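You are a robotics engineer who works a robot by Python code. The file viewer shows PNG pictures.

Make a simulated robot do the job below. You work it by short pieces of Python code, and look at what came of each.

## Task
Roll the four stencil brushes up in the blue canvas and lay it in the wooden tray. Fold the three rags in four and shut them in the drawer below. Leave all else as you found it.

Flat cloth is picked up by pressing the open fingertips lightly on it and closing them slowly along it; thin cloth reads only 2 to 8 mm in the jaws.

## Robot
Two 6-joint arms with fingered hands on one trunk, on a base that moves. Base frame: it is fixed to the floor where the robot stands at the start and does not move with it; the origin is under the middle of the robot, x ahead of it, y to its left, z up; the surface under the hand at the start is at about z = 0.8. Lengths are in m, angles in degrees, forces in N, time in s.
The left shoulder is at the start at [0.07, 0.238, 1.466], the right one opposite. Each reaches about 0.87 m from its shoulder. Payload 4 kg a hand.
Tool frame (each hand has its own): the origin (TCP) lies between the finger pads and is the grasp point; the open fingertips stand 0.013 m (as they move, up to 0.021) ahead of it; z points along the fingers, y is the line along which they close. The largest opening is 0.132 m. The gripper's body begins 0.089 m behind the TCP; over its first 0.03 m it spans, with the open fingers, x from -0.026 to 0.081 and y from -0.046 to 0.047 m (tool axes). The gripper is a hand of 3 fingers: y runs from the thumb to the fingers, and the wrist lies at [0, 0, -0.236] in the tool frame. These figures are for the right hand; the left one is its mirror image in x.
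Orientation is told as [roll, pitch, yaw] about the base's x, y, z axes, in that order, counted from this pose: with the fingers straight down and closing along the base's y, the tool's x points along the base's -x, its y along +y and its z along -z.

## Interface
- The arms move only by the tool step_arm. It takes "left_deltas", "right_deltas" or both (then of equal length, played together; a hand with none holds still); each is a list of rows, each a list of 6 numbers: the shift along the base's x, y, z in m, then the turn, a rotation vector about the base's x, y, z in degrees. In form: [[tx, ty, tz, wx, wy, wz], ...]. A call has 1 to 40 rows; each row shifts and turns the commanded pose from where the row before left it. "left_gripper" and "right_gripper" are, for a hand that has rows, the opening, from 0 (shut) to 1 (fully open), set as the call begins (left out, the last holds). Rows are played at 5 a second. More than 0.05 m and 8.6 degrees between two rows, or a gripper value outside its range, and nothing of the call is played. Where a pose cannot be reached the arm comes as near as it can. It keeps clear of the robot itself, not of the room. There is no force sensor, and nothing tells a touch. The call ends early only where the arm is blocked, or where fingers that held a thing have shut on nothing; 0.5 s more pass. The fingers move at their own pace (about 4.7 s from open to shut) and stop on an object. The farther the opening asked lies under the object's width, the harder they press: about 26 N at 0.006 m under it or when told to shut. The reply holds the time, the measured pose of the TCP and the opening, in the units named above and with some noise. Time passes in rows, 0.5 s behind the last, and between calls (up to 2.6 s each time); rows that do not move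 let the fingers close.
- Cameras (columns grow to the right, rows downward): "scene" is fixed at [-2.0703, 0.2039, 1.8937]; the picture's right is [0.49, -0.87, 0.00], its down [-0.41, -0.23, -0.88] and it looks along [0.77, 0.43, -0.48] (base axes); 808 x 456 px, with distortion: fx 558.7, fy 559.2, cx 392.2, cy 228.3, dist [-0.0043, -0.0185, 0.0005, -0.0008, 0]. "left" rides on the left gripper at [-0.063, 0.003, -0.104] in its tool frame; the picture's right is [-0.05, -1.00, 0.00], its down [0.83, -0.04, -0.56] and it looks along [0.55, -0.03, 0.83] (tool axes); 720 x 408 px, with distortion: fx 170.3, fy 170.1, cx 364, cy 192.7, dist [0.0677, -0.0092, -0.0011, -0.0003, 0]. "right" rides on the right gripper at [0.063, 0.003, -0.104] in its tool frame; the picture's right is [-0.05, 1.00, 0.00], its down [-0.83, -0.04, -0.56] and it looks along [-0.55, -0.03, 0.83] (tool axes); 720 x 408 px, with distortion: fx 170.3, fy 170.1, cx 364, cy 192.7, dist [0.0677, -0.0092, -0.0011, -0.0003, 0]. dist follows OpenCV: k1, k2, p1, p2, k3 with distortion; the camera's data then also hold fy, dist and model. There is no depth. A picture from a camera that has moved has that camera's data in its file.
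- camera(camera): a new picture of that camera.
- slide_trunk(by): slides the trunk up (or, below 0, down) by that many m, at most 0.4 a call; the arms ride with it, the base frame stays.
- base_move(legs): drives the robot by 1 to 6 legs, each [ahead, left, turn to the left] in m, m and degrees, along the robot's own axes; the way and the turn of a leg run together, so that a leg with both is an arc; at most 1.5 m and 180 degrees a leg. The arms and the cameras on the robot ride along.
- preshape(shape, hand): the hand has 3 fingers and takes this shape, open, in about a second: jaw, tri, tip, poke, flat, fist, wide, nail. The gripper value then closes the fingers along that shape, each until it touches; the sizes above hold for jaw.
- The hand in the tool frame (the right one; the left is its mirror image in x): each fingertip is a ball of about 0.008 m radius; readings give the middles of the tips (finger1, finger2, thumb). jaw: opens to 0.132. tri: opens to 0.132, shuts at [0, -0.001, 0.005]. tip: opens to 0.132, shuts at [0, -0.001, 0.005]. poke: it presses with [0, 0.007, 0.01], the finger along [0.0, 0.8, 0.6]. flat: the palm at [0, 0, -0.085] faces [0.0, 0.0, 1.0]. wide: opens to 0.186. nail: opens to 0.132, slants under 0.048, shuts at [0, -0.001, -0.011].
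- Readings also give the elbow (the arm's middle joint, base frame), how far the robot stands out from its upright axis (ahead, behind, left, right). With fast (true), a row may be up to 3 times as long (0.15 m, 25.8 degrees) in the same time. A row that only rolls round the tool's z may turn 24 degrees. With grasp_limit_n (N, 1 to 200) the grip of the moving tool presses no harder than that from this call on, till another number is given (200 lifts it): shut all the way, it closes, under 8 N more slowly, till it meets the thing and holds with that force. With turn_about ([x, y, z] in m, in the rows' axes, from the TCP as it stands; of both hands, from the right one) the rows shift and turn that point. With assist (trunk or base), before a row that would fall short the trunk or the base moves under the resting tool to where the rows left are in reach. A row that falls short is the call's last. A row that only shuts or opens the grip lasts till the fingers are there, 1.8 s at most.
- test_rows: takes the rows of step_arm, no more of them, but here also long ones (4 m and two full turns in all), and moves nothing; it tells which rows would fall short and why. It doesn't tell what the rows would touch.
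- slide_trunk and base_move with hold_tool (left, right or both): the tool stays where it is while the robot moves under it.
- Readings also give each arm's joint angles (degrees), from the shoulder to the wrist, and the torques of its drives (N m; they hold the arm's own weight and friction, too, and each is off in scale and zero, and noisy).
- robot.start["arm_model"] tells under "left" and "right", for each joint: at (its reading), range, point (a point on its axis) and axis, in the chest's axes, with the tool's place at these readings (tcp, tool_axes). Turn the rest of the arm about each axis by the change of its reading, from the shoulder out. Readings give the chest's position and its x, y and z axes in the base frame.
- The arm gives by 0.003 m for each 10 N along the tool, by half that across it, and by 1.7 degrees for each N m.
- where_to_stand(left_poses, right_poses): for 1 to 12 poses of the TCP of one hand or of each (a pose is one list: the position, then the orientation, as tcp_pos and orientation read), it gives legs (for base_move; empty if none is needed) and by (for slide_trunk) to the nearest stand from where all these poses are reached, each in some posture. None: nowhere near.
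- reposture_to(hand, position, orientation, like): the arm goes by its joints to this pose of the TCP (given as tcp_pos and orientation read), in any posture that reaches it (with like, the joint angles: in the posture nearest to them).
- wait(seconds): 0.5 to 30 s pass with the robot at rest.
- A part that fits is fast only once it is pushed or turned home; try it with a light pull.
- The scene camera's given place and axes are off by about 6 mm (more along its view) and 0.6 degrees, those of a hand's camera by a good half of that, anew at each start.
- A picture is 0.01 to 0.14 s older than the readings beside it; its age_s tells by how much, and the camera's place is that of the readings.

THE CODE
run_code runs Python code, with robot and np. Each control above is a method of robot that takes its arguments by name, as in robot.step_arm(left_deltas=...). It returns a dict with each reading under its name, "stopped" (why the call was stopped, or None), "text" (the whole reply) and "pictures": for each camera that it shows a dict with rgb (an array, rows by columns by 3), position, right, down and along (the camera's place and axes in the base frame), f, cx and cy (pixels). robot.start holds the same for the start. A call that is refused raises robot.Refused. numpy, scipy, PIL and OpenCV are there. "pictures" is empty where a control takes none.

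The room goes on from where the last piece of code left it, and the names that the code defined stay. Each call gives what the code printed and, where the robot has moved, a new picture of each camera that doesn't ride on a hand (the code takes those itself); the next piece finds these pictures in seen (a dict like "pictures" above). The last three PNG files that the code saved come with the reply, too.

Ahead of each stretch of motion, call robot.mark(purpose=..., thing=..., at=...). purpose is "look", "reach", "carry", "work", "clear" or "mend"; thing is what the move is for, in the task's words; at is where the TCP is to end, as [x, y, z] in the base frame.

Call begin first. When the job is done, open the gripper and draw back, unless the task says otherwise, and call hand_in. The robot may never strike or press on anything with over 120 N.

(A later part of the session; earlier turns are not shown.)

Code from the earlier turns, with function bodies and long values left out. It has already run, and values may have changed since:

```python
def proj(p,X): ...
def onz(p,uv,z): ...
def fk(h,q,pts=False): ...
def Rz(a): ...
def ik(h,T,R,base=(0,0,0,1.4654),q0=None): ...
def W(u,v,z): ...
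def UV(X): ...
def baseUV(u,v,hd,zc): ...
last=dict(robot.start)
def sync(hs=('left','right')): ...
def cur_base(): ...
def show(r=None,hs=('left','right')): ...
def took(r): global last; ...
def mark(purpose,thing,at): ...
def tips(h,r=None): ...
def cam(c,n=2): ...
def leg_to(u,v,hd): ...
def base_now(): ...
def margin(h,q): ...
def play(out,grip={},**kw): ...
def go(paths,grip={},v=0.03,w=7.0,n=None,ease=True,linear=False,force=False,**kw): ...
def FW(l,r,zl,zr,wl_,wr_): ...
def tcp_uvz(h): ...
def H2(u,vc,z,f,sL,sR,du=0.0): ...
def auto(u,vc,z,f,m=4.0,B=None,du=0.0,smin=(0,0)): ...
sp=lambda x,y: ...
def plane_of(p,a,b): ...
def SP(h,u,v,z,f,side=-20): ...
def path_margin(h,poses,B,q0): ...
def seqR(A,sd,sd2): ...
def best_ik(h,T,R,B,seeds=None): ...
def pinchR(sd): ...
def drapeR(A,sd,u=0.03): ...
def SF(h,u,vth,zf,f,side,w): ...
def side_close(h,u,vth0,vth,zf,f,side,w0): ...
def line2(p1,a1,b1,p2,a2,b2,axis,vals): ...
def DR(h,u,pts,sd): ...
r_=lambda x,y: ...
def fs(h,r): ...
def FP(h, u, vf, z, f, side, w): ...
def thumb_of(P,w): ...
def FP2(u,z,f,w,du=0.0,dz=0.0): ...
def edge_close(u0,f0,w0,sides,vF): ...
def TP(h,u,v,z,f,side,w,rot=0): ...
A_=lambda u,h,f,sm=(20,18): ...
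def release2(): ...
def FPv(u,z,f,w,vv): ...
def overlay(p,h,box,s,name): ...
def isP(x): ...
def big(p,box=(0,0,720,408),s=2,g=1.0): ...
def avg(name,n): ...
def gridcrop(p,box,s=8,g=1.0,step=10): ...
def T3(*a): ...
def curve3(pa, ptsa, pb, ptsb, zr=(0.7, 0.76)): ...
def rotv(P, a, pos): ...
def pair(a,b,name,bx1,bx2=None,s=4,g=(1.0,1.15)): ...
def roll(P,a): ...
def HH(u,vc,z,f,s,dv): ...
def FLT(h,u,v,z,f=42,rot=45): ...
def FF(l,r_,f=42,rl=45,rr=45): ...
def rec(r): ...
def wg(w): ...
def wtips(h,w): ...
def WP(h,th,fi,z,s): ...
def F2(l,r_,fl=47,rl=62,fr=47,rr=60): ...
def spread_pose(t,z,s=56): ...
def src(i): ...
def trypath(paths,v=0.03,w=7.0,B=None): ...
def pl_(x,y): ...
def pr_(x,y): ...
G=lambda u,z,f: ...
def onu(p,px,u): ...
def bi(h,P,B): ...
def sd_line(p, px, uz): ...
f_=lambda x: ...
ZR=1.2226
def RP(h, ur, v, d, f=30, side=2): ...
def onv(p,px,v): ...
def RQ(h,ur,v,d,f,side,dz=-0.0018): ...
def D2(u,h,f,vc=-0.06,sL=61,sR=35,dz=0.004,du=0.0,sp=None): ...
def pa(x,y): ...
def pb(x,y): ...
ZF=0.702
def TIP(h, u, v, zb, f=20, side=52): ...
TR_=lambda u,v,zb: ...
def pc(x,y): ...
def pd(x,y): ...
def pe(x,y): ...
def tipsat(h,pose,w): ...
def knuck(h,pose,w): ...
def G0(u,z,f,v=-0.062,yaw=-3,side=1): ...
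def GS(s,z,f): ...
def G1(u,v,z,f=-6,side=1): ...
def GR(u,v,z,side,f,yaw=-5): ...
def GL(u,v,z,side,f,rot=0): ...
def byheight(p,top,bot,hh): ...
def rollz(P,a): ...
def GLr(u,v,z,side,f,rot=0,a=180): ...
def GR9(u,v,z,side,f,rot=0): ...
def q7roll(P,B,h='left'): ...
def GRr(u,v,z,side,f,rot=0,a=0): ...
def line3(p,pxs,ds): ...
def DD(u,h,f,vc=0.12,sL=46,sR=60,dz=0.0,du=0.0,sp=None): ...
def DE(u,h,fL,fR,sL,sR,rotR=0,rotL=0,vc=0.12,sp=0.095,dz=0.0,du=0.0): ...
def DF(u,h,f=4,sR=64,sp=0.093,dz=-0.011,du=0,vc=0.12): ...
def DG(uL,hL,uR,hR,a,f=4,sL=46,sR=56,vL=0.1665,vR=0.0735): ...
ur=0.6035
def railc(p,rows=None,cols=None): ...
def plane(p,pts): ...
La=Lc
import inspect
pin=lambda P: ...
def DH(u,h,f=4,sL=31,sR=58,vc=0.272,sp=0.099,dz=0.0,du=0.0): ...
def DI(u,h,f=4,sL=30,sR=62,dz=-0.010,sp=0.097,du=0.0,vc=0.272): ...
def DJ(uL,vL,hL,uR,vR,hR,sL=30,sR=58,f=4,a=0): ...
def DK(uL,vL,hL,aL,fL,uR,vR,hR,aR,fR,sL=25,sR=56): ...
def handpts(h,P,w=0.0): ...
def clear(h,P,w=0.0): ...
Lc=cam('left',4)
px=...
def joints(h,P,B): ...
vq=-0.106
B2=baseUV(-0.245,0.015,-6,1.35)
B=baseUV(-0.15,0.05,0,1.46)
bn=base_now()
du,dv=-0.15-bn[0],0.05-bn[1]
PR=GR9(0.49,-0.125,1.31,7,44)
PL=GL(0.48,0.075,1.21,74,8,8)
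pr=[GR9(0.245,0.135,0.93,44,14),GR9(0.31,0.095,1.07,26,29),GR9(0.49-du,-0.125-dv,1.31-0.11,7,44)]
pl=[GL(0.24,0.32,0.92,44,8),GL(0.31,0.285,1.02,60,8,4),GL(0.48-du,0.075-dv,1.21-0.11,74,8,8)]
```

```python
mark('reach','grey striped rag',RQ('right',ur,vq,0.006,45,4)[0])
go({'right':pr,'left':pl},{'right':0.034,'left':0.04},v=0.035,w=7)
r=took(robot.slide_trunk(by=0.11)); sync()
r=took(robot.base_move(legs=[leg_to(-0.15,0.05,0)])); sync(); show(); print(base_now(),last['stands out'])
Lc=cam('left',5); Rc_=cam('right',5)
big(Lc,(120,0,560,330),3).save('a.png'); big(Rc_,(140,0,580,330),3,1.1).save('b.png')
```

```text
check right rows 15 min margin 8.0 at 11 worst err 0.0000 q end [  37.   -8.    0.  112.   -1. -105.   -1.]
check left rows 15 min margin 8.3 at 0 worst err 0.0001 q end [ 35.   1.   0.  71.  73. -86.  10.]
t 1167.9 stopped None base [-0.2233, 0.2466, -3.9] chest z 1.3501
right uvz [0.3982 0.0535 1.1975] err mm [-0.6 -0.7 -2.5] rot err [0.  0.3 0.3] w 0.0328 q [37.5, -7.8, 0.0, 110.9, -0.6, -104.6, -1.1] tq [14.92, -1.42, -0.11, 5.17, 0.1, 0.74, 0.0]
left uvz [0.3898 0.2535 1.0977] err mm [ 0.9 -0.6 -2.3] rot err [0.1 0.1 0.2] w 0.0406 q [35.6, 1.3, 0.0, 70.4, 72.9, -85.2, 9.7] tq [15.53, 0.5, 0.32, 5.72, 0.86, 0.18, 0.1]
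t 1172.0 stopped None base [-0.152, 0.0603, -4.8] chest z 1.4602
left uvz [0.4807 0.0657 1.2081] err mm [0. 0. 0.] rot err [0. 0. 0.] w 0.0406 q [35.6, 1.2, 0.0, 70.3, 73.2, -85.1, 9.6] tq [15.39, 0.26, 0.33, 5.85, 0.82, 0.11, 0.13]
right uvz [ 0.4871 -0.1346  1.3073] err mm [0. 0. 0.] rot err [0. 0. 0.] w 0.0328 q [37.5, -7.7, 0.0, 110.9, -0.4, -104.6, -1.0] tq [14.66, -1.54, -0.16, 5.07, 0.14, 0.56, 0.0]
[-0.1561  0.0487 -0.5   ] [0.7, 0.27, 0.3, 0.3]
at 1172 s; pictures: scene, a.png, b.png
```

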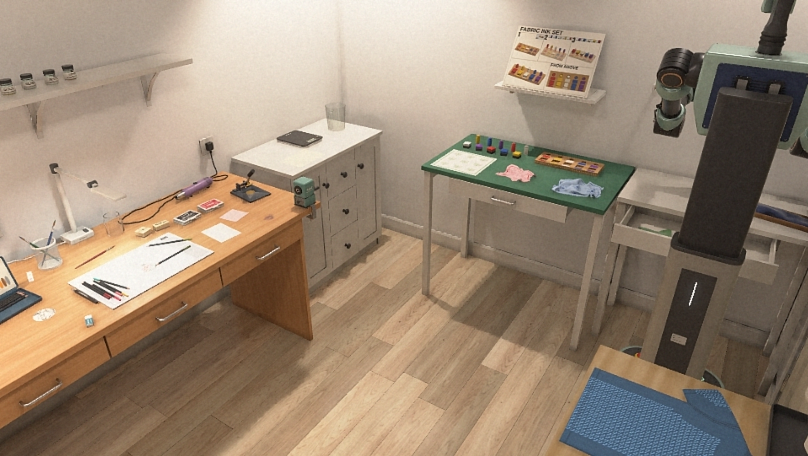

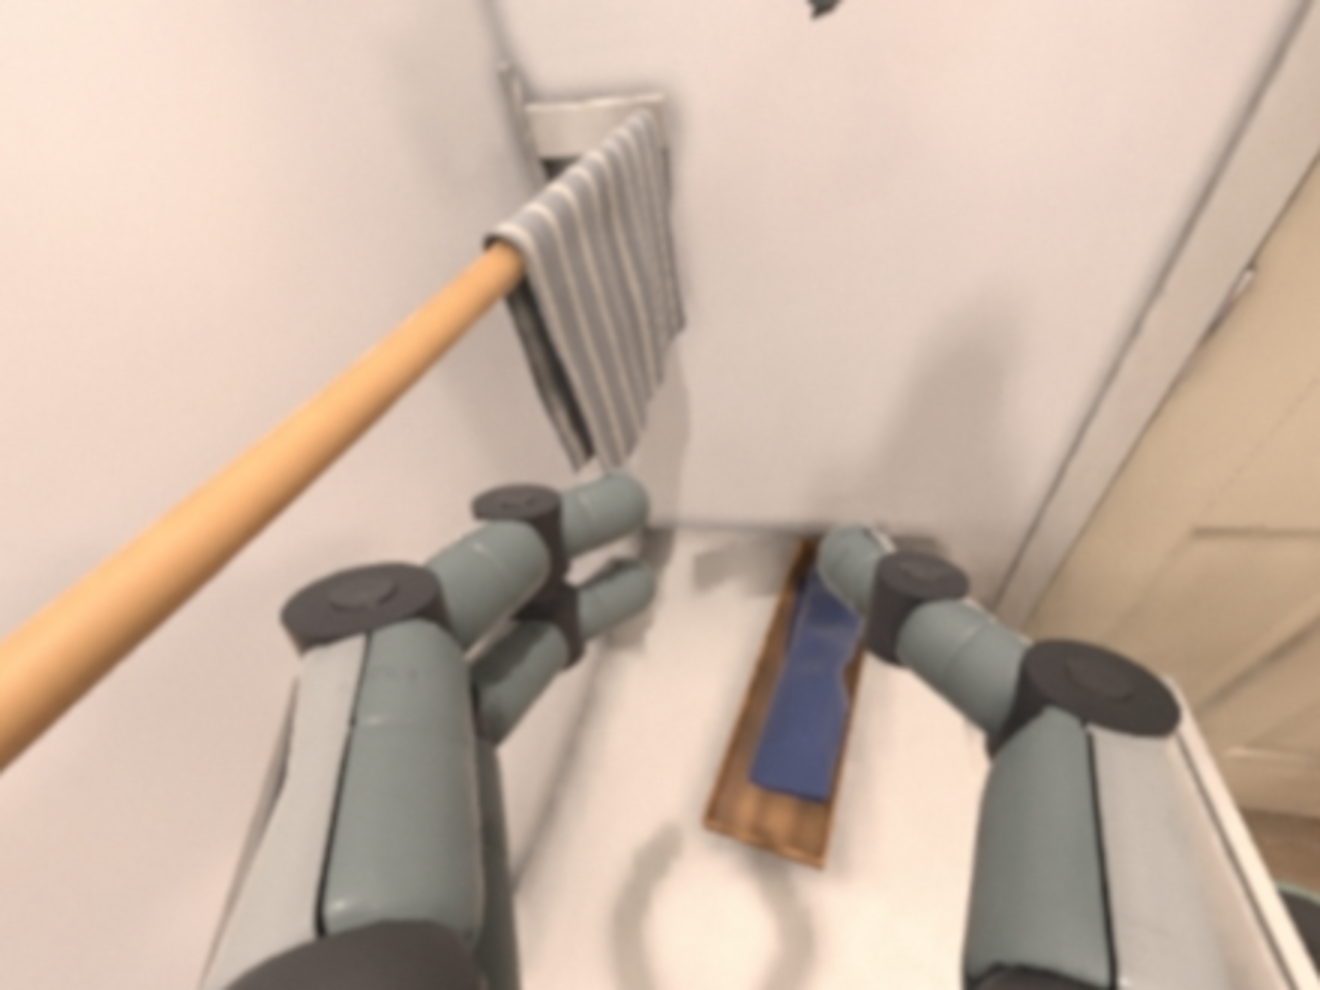

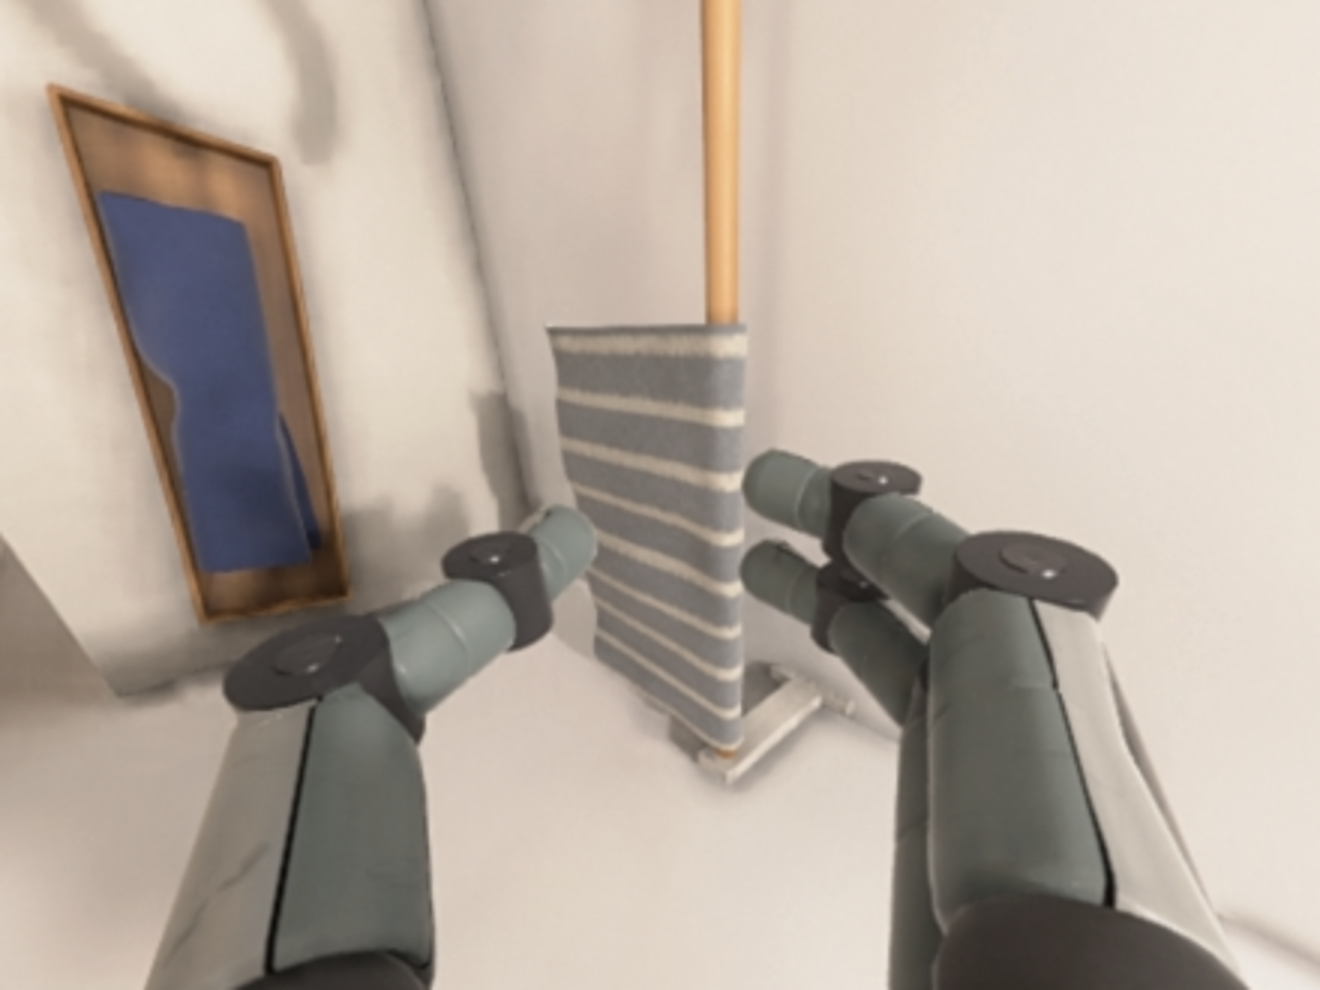

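```python
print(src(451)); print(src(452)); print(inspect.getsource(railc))
gridcrop(Lc,(260,50,360,170),8,1.0,5).save('a.png'); gridcrop(Rc_,(305,85,405,175),9,1.1,5).save('b.png')
```

```text
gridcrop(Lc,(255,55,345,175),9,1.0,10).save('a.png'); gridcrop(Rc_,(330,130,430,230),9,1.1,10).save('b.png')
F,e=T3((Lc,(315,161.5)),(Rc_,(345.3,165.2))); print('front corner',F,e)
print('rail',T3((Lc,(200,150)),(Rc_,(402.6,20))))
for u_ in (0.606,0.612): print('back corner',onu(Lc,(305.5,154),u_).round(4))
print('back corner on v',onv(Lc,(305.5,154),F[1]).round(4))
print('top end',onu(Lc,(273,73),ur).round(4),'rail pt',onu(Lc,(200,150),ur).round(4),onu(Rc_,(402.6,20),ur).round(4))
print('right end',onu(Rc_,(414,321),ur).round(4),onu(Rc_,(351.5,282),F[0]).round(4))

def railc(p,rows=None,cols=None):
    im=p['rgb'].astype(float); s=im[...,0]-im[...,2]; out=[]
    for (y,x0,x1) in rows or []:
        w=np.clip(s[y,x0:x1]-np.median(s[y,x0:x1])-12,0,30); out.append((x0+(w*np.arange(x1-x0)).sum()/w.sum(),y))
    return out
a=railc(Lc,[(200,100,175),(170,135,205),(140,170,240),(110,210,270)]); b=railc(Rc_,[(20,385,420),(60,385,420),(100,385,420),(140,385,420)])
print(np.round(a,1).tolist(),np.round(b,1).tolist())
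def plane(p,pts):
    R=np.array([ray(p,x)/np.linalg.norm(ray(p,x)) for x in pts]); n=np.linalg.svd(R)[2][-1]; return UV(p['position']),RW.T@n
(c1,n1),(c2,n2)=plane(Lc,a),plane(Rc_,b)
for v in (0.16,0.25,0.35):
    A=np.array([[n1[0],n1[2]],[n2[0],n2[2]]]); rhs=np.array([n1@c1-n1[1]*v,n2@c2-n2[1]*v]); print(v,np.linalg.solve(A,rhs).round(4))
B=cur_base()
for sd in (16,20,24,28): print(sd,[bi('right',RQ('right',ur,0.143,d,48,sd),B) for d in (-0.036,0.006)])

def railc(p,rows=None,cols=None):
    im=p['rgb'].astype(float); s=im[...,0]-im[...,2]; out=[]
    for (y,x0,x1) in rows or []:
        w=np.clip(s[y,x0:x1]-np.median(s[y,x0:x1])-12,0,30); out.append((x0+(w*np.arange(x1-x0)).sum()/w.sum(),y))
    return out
at 1172 s; pictures: a.png, b.png
```

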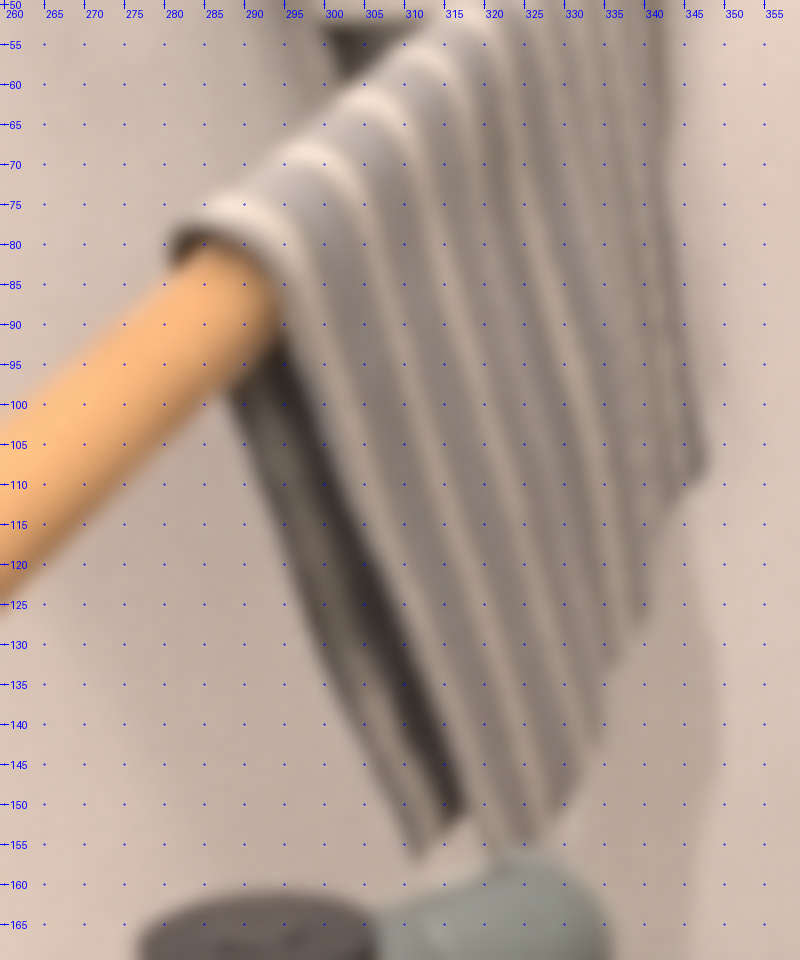

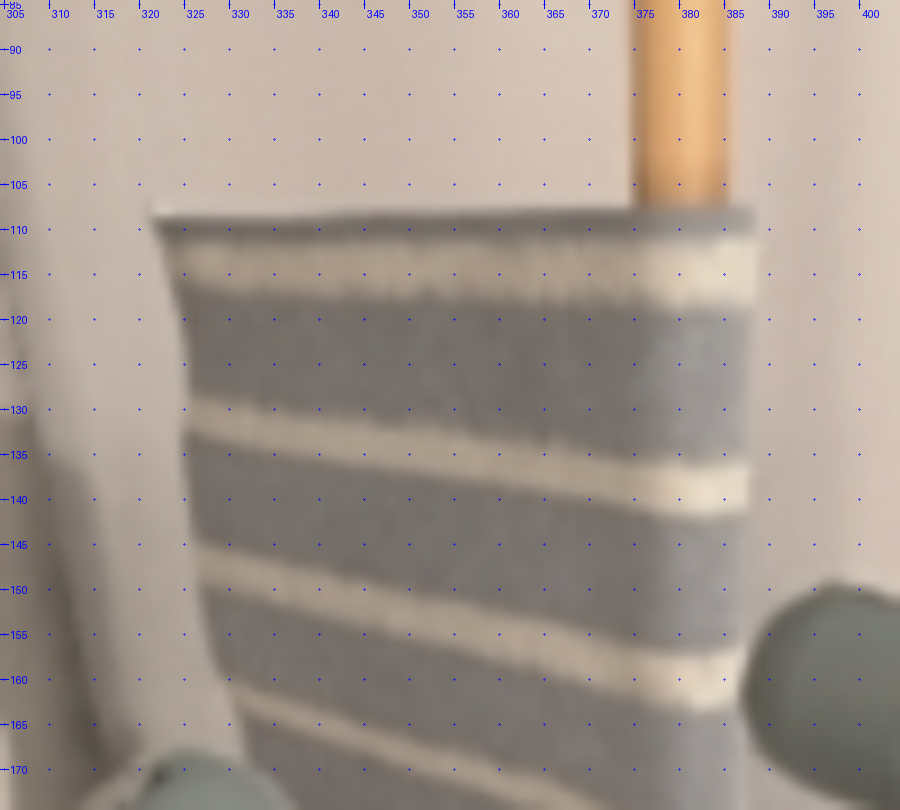

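```python
a=railc(Lc,[(200,110,190),(170,145,220),(140,185,255),(110,225,285)]); b=railc(Rc_,[(10,362,398),(40,362,398),(70,362,398),(100,362,398)])
print(np.round(a,1).tolist(),np.round(b,1).tolist())
(c1,n1),(c2,n2)=plane(Lc,a),plane(Rc_,b)
for v in (-0.106,0.0,0.1):
    A=np.array([[n1[0],n1[2]],[n2[0],n2[2]]]); rhs=np.array([n1@c1-n1[1]*v,n2@c2-n2[1]*v]); print(v,np.linalg.solve(A,rhs).round(4))
F,e=T3((Lc,(322.3,159)),(Rc_,(321.5,108.3))); print('front corner',F,e)
print('back corner on v',onv(Lc,(311.7,157),F[1]).round(4),onv(Lc,(311.7,157),F[1]+0.003).round(4))
print('left edge on top',onz(Rc_,(381,107.6),ZR+0.009).round(4),UV(onz(Rc_,(381,107.6),ZR+0.009)).round(4), onu(Lc,(285,78.3),ur).round(4))
print('right end',onu(Rc_,(381,250),ur).round(4))
```

```text
[[155.4, 200.0], [192.5, 170.0], [228.4, 140.0], [262.1, 110.0]] [[380.1, 10.0], [380.2, 40.0], [380.1, 70.0], [380.4, 100.0]]
-0.106 [0.6012 1.222 ]
0.0 [0.6005 1.2226]
0.1 [0.5998 1.2233]
front corner [ 0.588  -0.0889  1.1044] [[1.7, 0.7], [1.9, -0.2]]
back corner on v [ 0.61   -0.0889  1.1097] [ 0.6081 -0.0859  1.1121]
left edge on top [ 0.5831 -0.1358  1.2316] [ 0.5916 -0.0917  1.2316] [ 0.6035 -0.0911  1.2299]
right end [ 0.6035 -0.3475  1.2179]
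at 1172 s; pictures: none, as the robot has not moved
```

```python
ur=0.6015; fP,sP,vq=40,4,-0.110
go({'right':[RQ('right',ur,vq-0.003,-0.065,fP+1,sP+1),RQ('right',ur,vq,-0.03,fP,sP)],'left':[GL(0.495,0.055,1.205,74,8,8),GL(0.51,0.042,1.20,73,8,8)]},v=0.02,w=5)
Lc=cam('left',3); Rc_=cam('right',3)
pair(Lc,Rc_,'a.png',(250,20,400,190),(290,80,440,250),s=5.3,g=(1.0,1.1))
print(tips('right'))
print([px(Rc_,(ur,v,ZR)) for v in (-0.08,-0.05,0.0)],[px(Lc,(ur,v,ZR)) for v in (-0.08,-0.05,0.0)]) if callable(px) else print([np.round(proj(Rc_,W(ur,v,ZR)),1) for v in (-0.08,-0.05,0.0)])
print(railc(Rc_,[(y,330,400) for y in (110,80,40)]))
```

```text
check right rows 8 min margin 9.5 at 3 worst err 0.0001 q end [ 45. -10.   0.  82.  -6. -87.   1.]
check left rows 8 min margin 14.4 at 7 worst err 0.0001 q end [ 42.  -2.   0.  58.  70. -82.   5.]
t 1174.1 stopped None base [-0.1521, 0.0605, -4.8] chest z 1.4602
right uvz [ 0.578  -0.1086  1.248 ] err mm [-1.   1.8  0.4] rot err [-0.1 -0.   0. ] w 0.0328 q [45.0, -10.2, 0.0, 83.2, -5.9, -87.9, 0.6] tq [17.28, -2.19, -0.23, 6.52, 0.06, 0.56, 0.03]
left uvz [0.5093 0.0436 1.2004] err mm [-0.7  1.6  0.4] rot err [-0.1 -0.2 -0.1] w 0.0406 q [41.5, -1.7, 0.0, 59.4, 70.0, -82.2, 5.1] tq [16.53, -1.07, 0.3, 6.0, 0.8, 0.13, 0.13]
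[[ 0.6011 -0.0966  1.2598]
 [ 0.6011 -0.1211  1.2582]
 [ 0.5606 -0.1085  1.2286]]
[array([363. , 129.1]), array([360.7,  82.2]), array([354.9, -38.4])]
[(np.float64(362.0497237569061), 110), (np.float64(360.5983050847458), 80), (np.float64(358.6975683890578), 40)]
at 1174 s; pictures: scene, a.png
```

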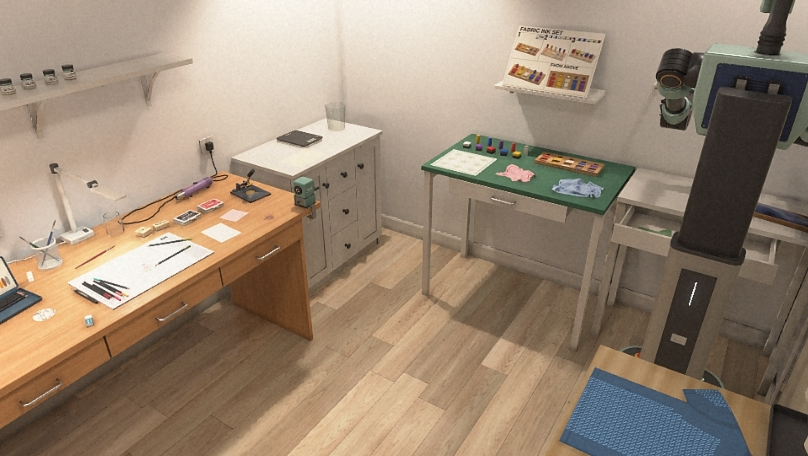

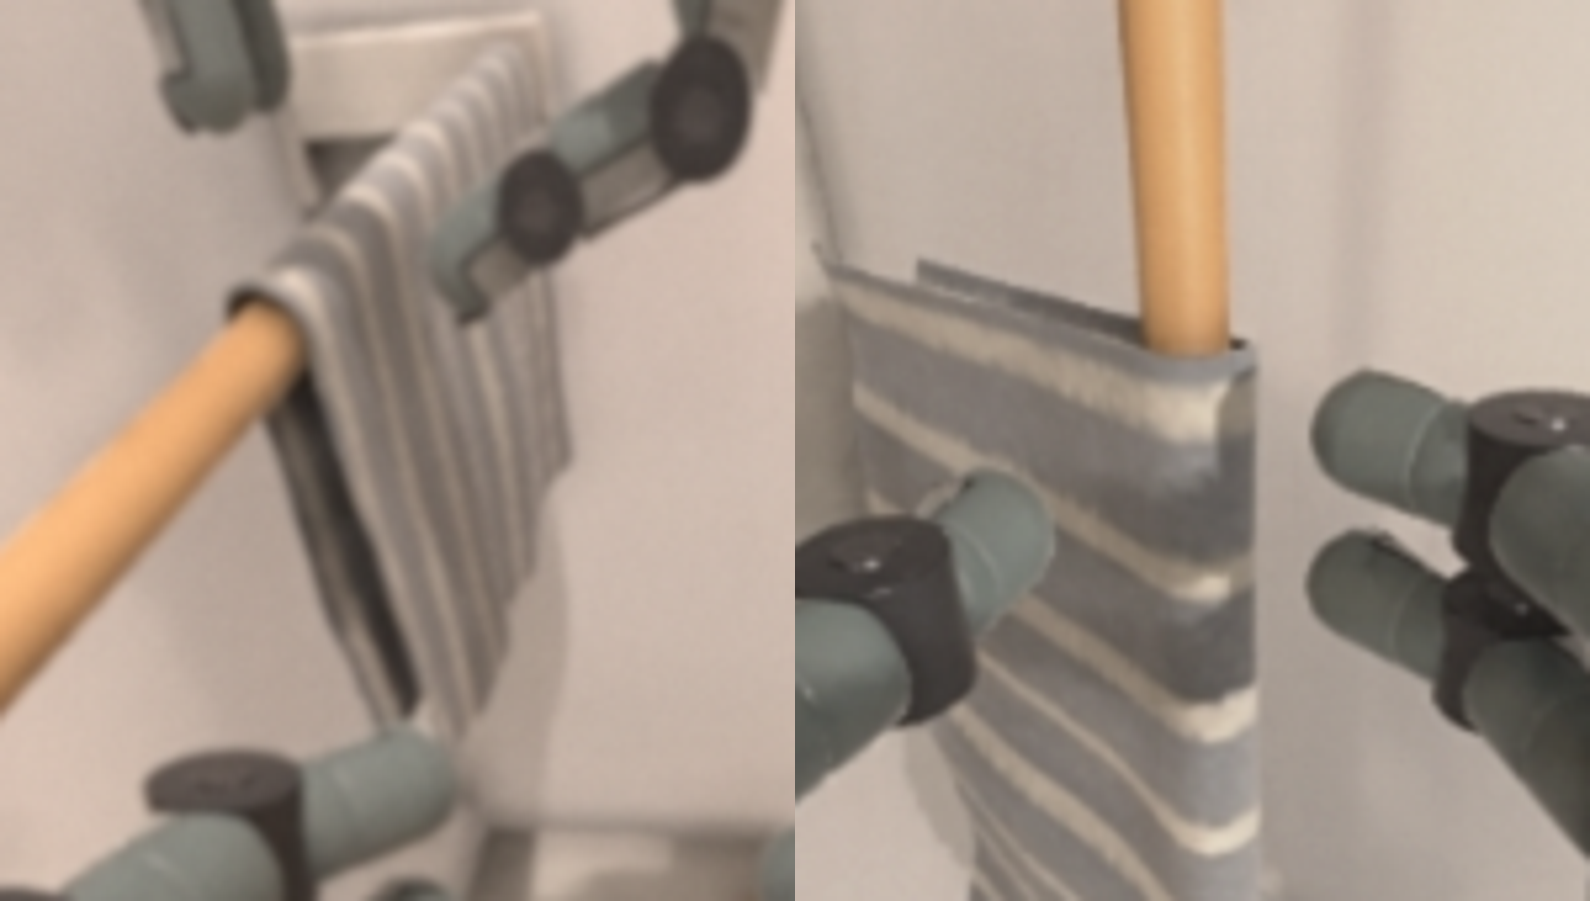

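```python
print('front',onu(Rc_,(295,129.5),0.588).round(4),'back',onu(Rc_,(313.3,129.4),0.609).round(4),onu(Rc_,(313.3,129.4),0.612).round(4))
print('edge',UV(onz(Rc_,(364,147),ZR+0.008)).round(4))
print(T3((Lc,(321.5,155.5)),(Rc_,(313.3,129.4))))
```

```text
front [ 0.588  -0.0905  1.1072] back [ 0.609  -0.0926  1.1123] [ 0.612  -0.0938  1.1054]
edge [ 0.5952 -0.0913  1.2306]
(array([ 0.6084, -0.0915,  1.1178]), [[1.1, 0.2], [1.3, -0.4]])
at 1174 s; pictures: none, as the robot has not moved
```

```python
fP=33; vq=-0.1105
go({'right':[RQ('right',ur,vq,-0.015,fP+2,sP),RQ('right',ur,vq,0.006,fP,sP)]},v=0.012,w=4)
r=play({'right':[RQ('right',ur,vq,0.006,fP,sP)]*3},{'right':0.0},grasp_limit_n=8); show(r,['right']); print(tips('right'))
La1=cam('left',2); Ra1=cam('right',2)
mark('work','grey striped rag',W(0.512,vq+0.004,1.35))
r=play({'right':[RQ('right',ur,vq,d,fP,sP) for d in (0.003,0.0,-0.003,-0.006,-0.009,-0.012,-0.015)]}); show(r,['right']); print(tips('right'))
Lc=cam('left',2); Rc_=cam('right',2)
pair(La1,Lc,'a.png',(260,30,380,180),s=6,g=(1,1)); pair(Ra1,Rc_,'b.png',(300,110,430,250),s=6,g=(1.15,1.15))
```

```text
check right rows 6 min margin 10.5 at 0 worst err 0.0000 q end [ 52.  -8.   0.  66.  -3. -86.   3.]
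t 1175.6 stopped None base [-0.1521, 0.0605, -4.8] chest z 1.4602
right uvz [ 0.6013 -0.1096  1.2199] err mm [-0.7  1.2 -0.1] rot err [ 0.1 -0.1  0. ] w 0.0328 q [52.0, -8.4, 0.0, 67.6, -3.7, -86.4, 2.5] tq [19.86, -1.63, -0.17, 6.35, -0.01, 0.62, 0.07]
t 1177.6 stopped None base [-0.1521, 0.0605, -4.8] chest z 1.4602
right uvz [ 0.6013 -0.1092  1.2217] err mm [-0.8  1.6  1.7] rot err [ 0.1 -0.2  0. ] w 0.0062 q [52.1, -8.4, 0.0, 67.7, -3.7, -86.4, 2.5] tq [17.11, -1.25, -0.21, 5.19, 0.1, 0.03, 0.05]
[[ 0.6163 -0.0971  1.224 ]
 [ 0.6175 -0.1208  1.2231]
 [ 0.5908 -0.1086  1.2092]]
t 1180.4 stopped None base [-0.1521, 0.0604, -4.8] chest z 1.4602
right uvz [ 0.591  -0.1095  1.2386] err mm [0.4 1.4 1. ] rot err [ 0.1 -0.1  0. ] w 0.0008 q [51.8, -8.7, 0.0, 71.7, -4.0, -90.2, 2.4] tq [19.41, -0.72, -0.19, 6.14, 0.14, 0.59, 0.05]
[[ 0.5981 -0.0972  1.2392]
 [ 0.5987 -0.1209  1.2363]
 [ 0.5864 -0.1094  1.2307]]
at 1181 s; pictures: scene, a.png, b.png
```

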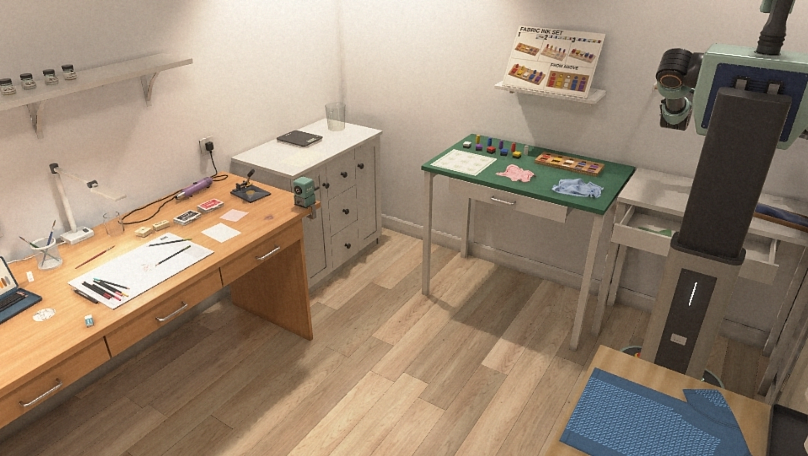

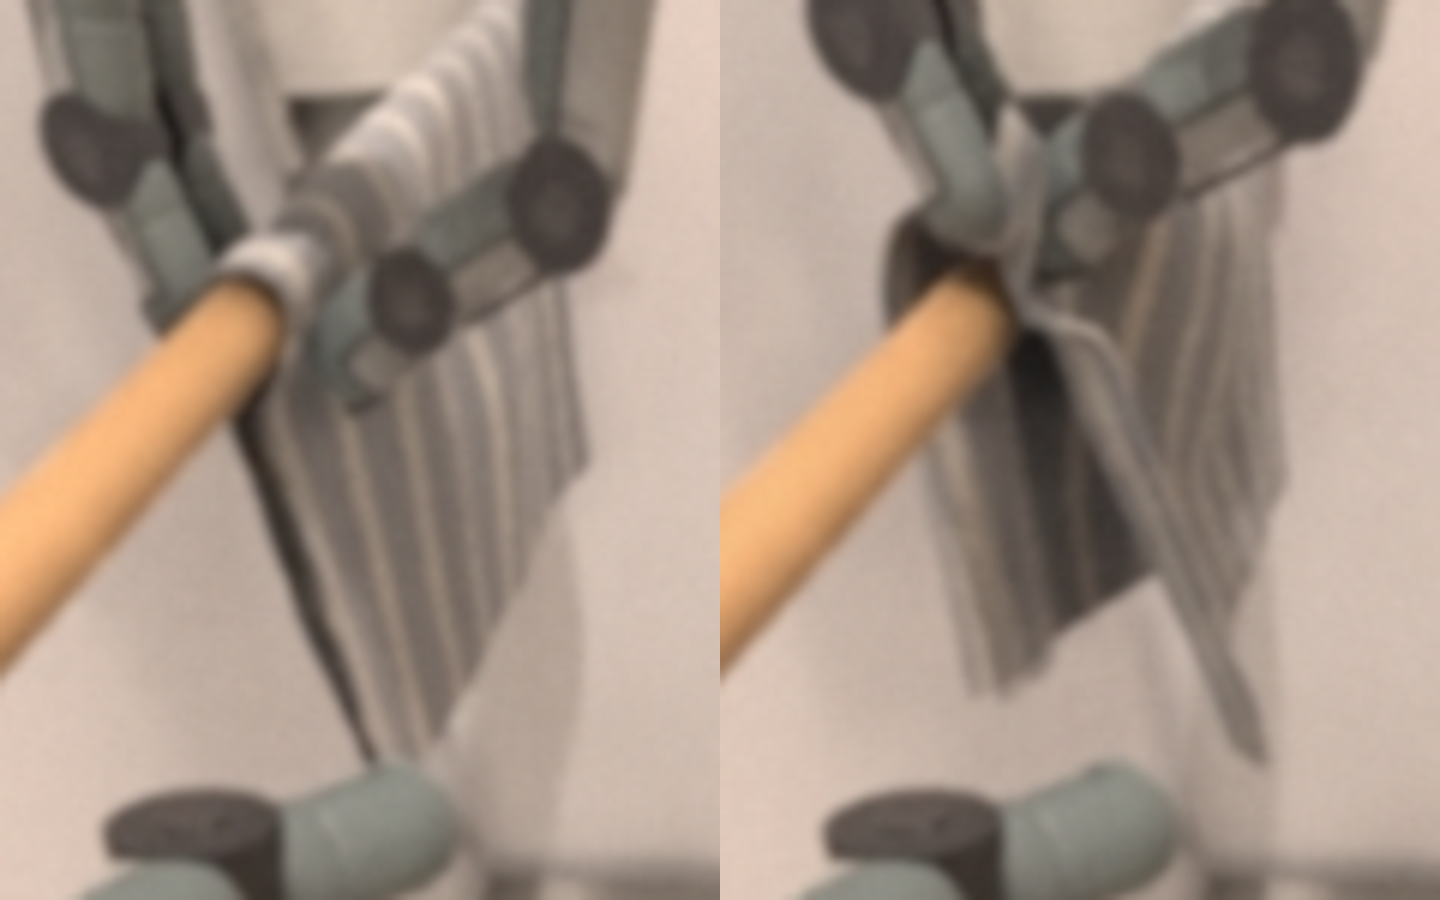

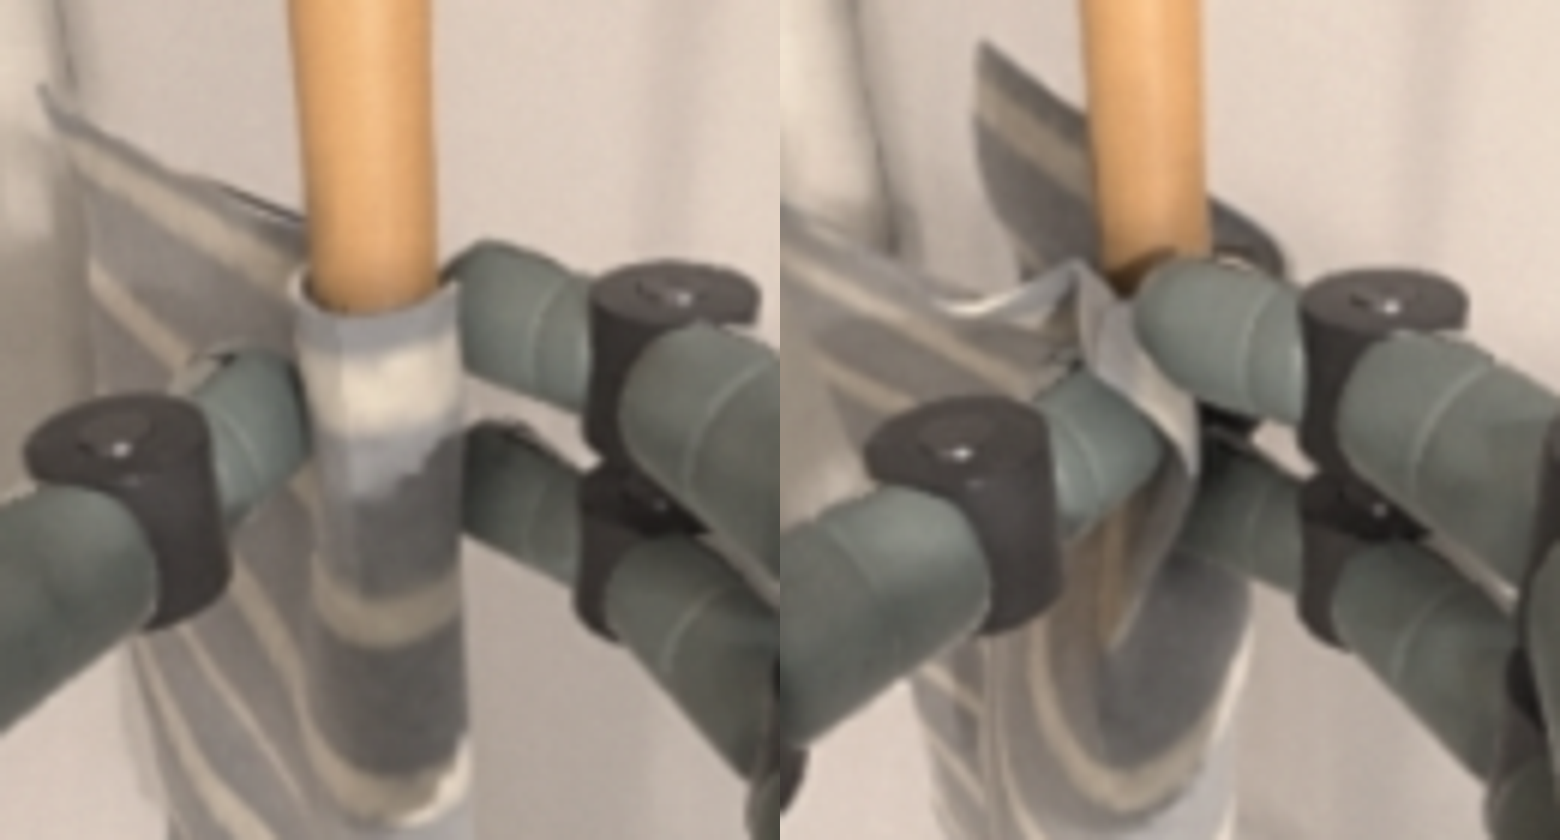

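```python
pr=[GR9(0.592,vq+0.008,1.268,9,34),GR9(0.597,vq+0.015,1.32,18,34),GR9(0.595,vq+0.016,1.385,28,31),GR9(0.553,vq+0.011,1.380,34,34,10),GR9(0.510,vq+0.007,1.35,39,35,20)]
pl=[GL(0.507,0.046,1.21,75,7,7),GL(0.503,0.048,1.226,78,5,6),GL(0.498,0.046,1.243,80,3,4),GL(0.492,0.033,1.254,82,1,2),GL(0.488,0.018,1.262,84,0,0)]
print([joints('right',p,cur_base()) for p in pr])
go({'right':pr,'left':pl},{'right':0.0},v=0.014,w=5,grasp_limit_n=16)
took(robot.wait(seconds=1.0)); print(last['stands out'])
Lc=cam('left',4); Rc_=cam('right',4)
gridcrop(Lc,(260,0,460,220),5.5,1.1).save('a.png'); gridcrop(Rc_,(240,100,440,340),5,1.2).save('b.png')
```

```text
[(np.float64(14.0), [54, -7, 0, 72, 3, -92, 2], np.float64(-0.19), np.float64(-0.12)), (np.float64(17.8), [61, -3, 0, 68, 15, -94, 2], np.float64(-0.19), np.float64(-0.12)), (np.float64(16.8), [71, 1, 0, 59, 29, -98, 3], np.float64(-0.205), np.float64(-0.12)), (np.float64(12.0), [65, 7, 0, 67, 46, -103, -4], np.float64(-0.249), np.float64(-0.12)), (np.float64(7.9), [59, 11, 0, 69, 60, -107, -12], np.float64(-0.279), np.float64(-0.12))]
check right rows 20 min margin 7.9 at 19 worst err 0.0001 q end [  59.   11.    0.   69.   60. -107.  -12.]
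check left rows 20 min margin 14.4 at 19 worst err 0.0001 q end [ 47.  -3.   0.  52.  82. -89.   9.]
t 1187.5 stopped None base [-0.1521, 0.0605, -4.8] chest z 1.4602
right uvz [ 0.5104 -0.1018  1.3511] err mm [0.4 1.7 1.1] rot err [-0.  -0.1 -0.1] w 0.0003 q [59.3, 10.5, 0.0, 70.4, 59.6, -107.4, -10.7] tq [18.97, 1.27, -0.21, 5.94, 0.53, 0.49, 0.06]
left uvz [0.4875 0.0192 1.2617] err mm [-0.5  1.2 -0.3] rot err [ 0.2 -0.  -0. ] w 0.0406 q [46.5, -2.8, 0.0, 54.0, 81.6, -88.9, 10.4] tq [17.65, -0.51, 0.34, 5.67, 0.9, 0.09, 0.09]
[0.71, 0.27, 0.3, 0.38]
at 1189 s; pictures: scene, a.png, b.png
```

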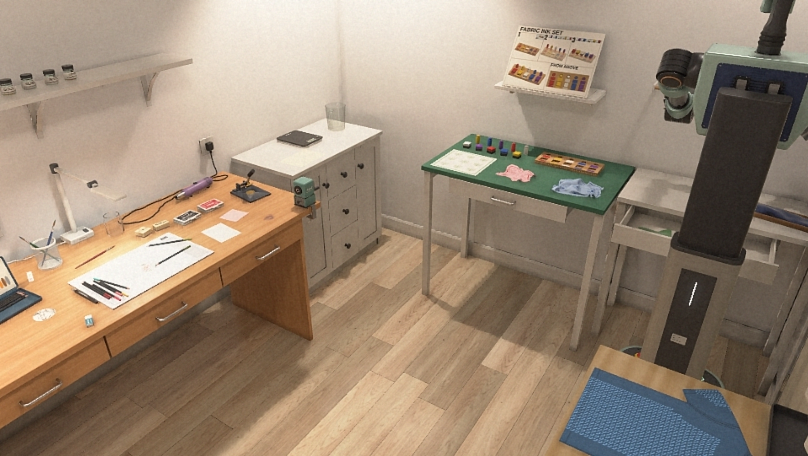

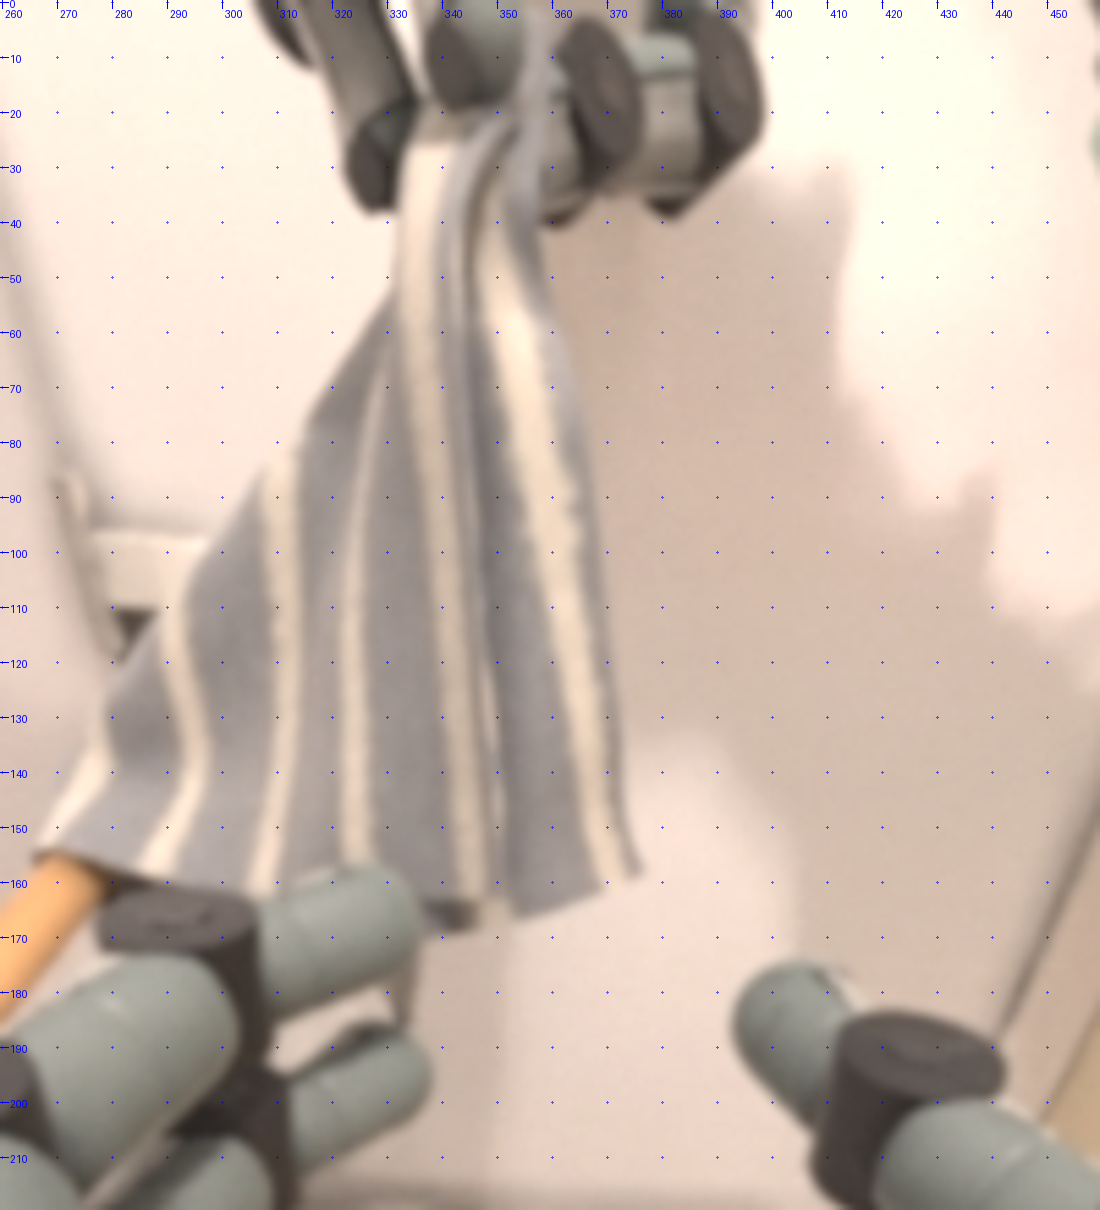

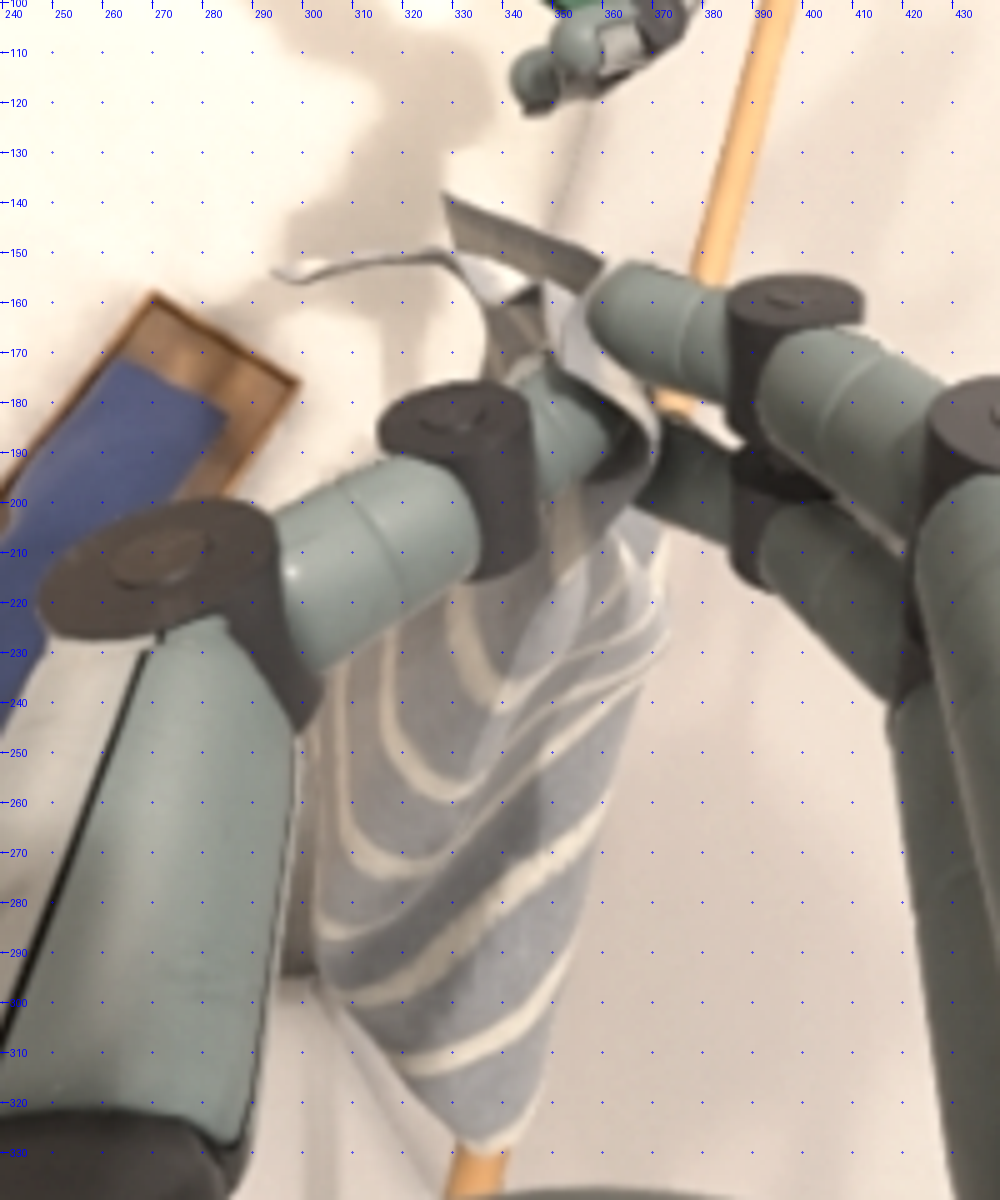

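```python
print('back',T3((Lc,(349.5,163)),(Rc_,(328,138))))
print('front',T3((Lc,(377,158.5)),(Rc_,(293.5,153.5))))
gridcrop(Lc,(320,110,400,190),12,1.1,5).save('a.png'); gridcrop(Rc_,(280,125,370,195),11,1.1,5).save('b.png')
print(tips('right'),tips('left'))
```

```text
back (array([ 0.5007, -0.0293,  1.252 ]), [[1.3, 0.3], [1.0, 0.5]])
front (array([ 0.4718, -0.0637,  1.2399]), [[0.7, 0.1], [0.7, 0.4]])
[[ 0.5081 -0.0894  1.358 ]
 [ 0.5227 -0.1044  1.3462]
 [ 0.5059 -0.102   1.345 ]] [[0.5158 0.0131 1.2733]
 [0.515  0.0161 1.2488]
 [0.4587 0.015  1.2612]]
at 1189 s; pictures: a.png, b.png
```

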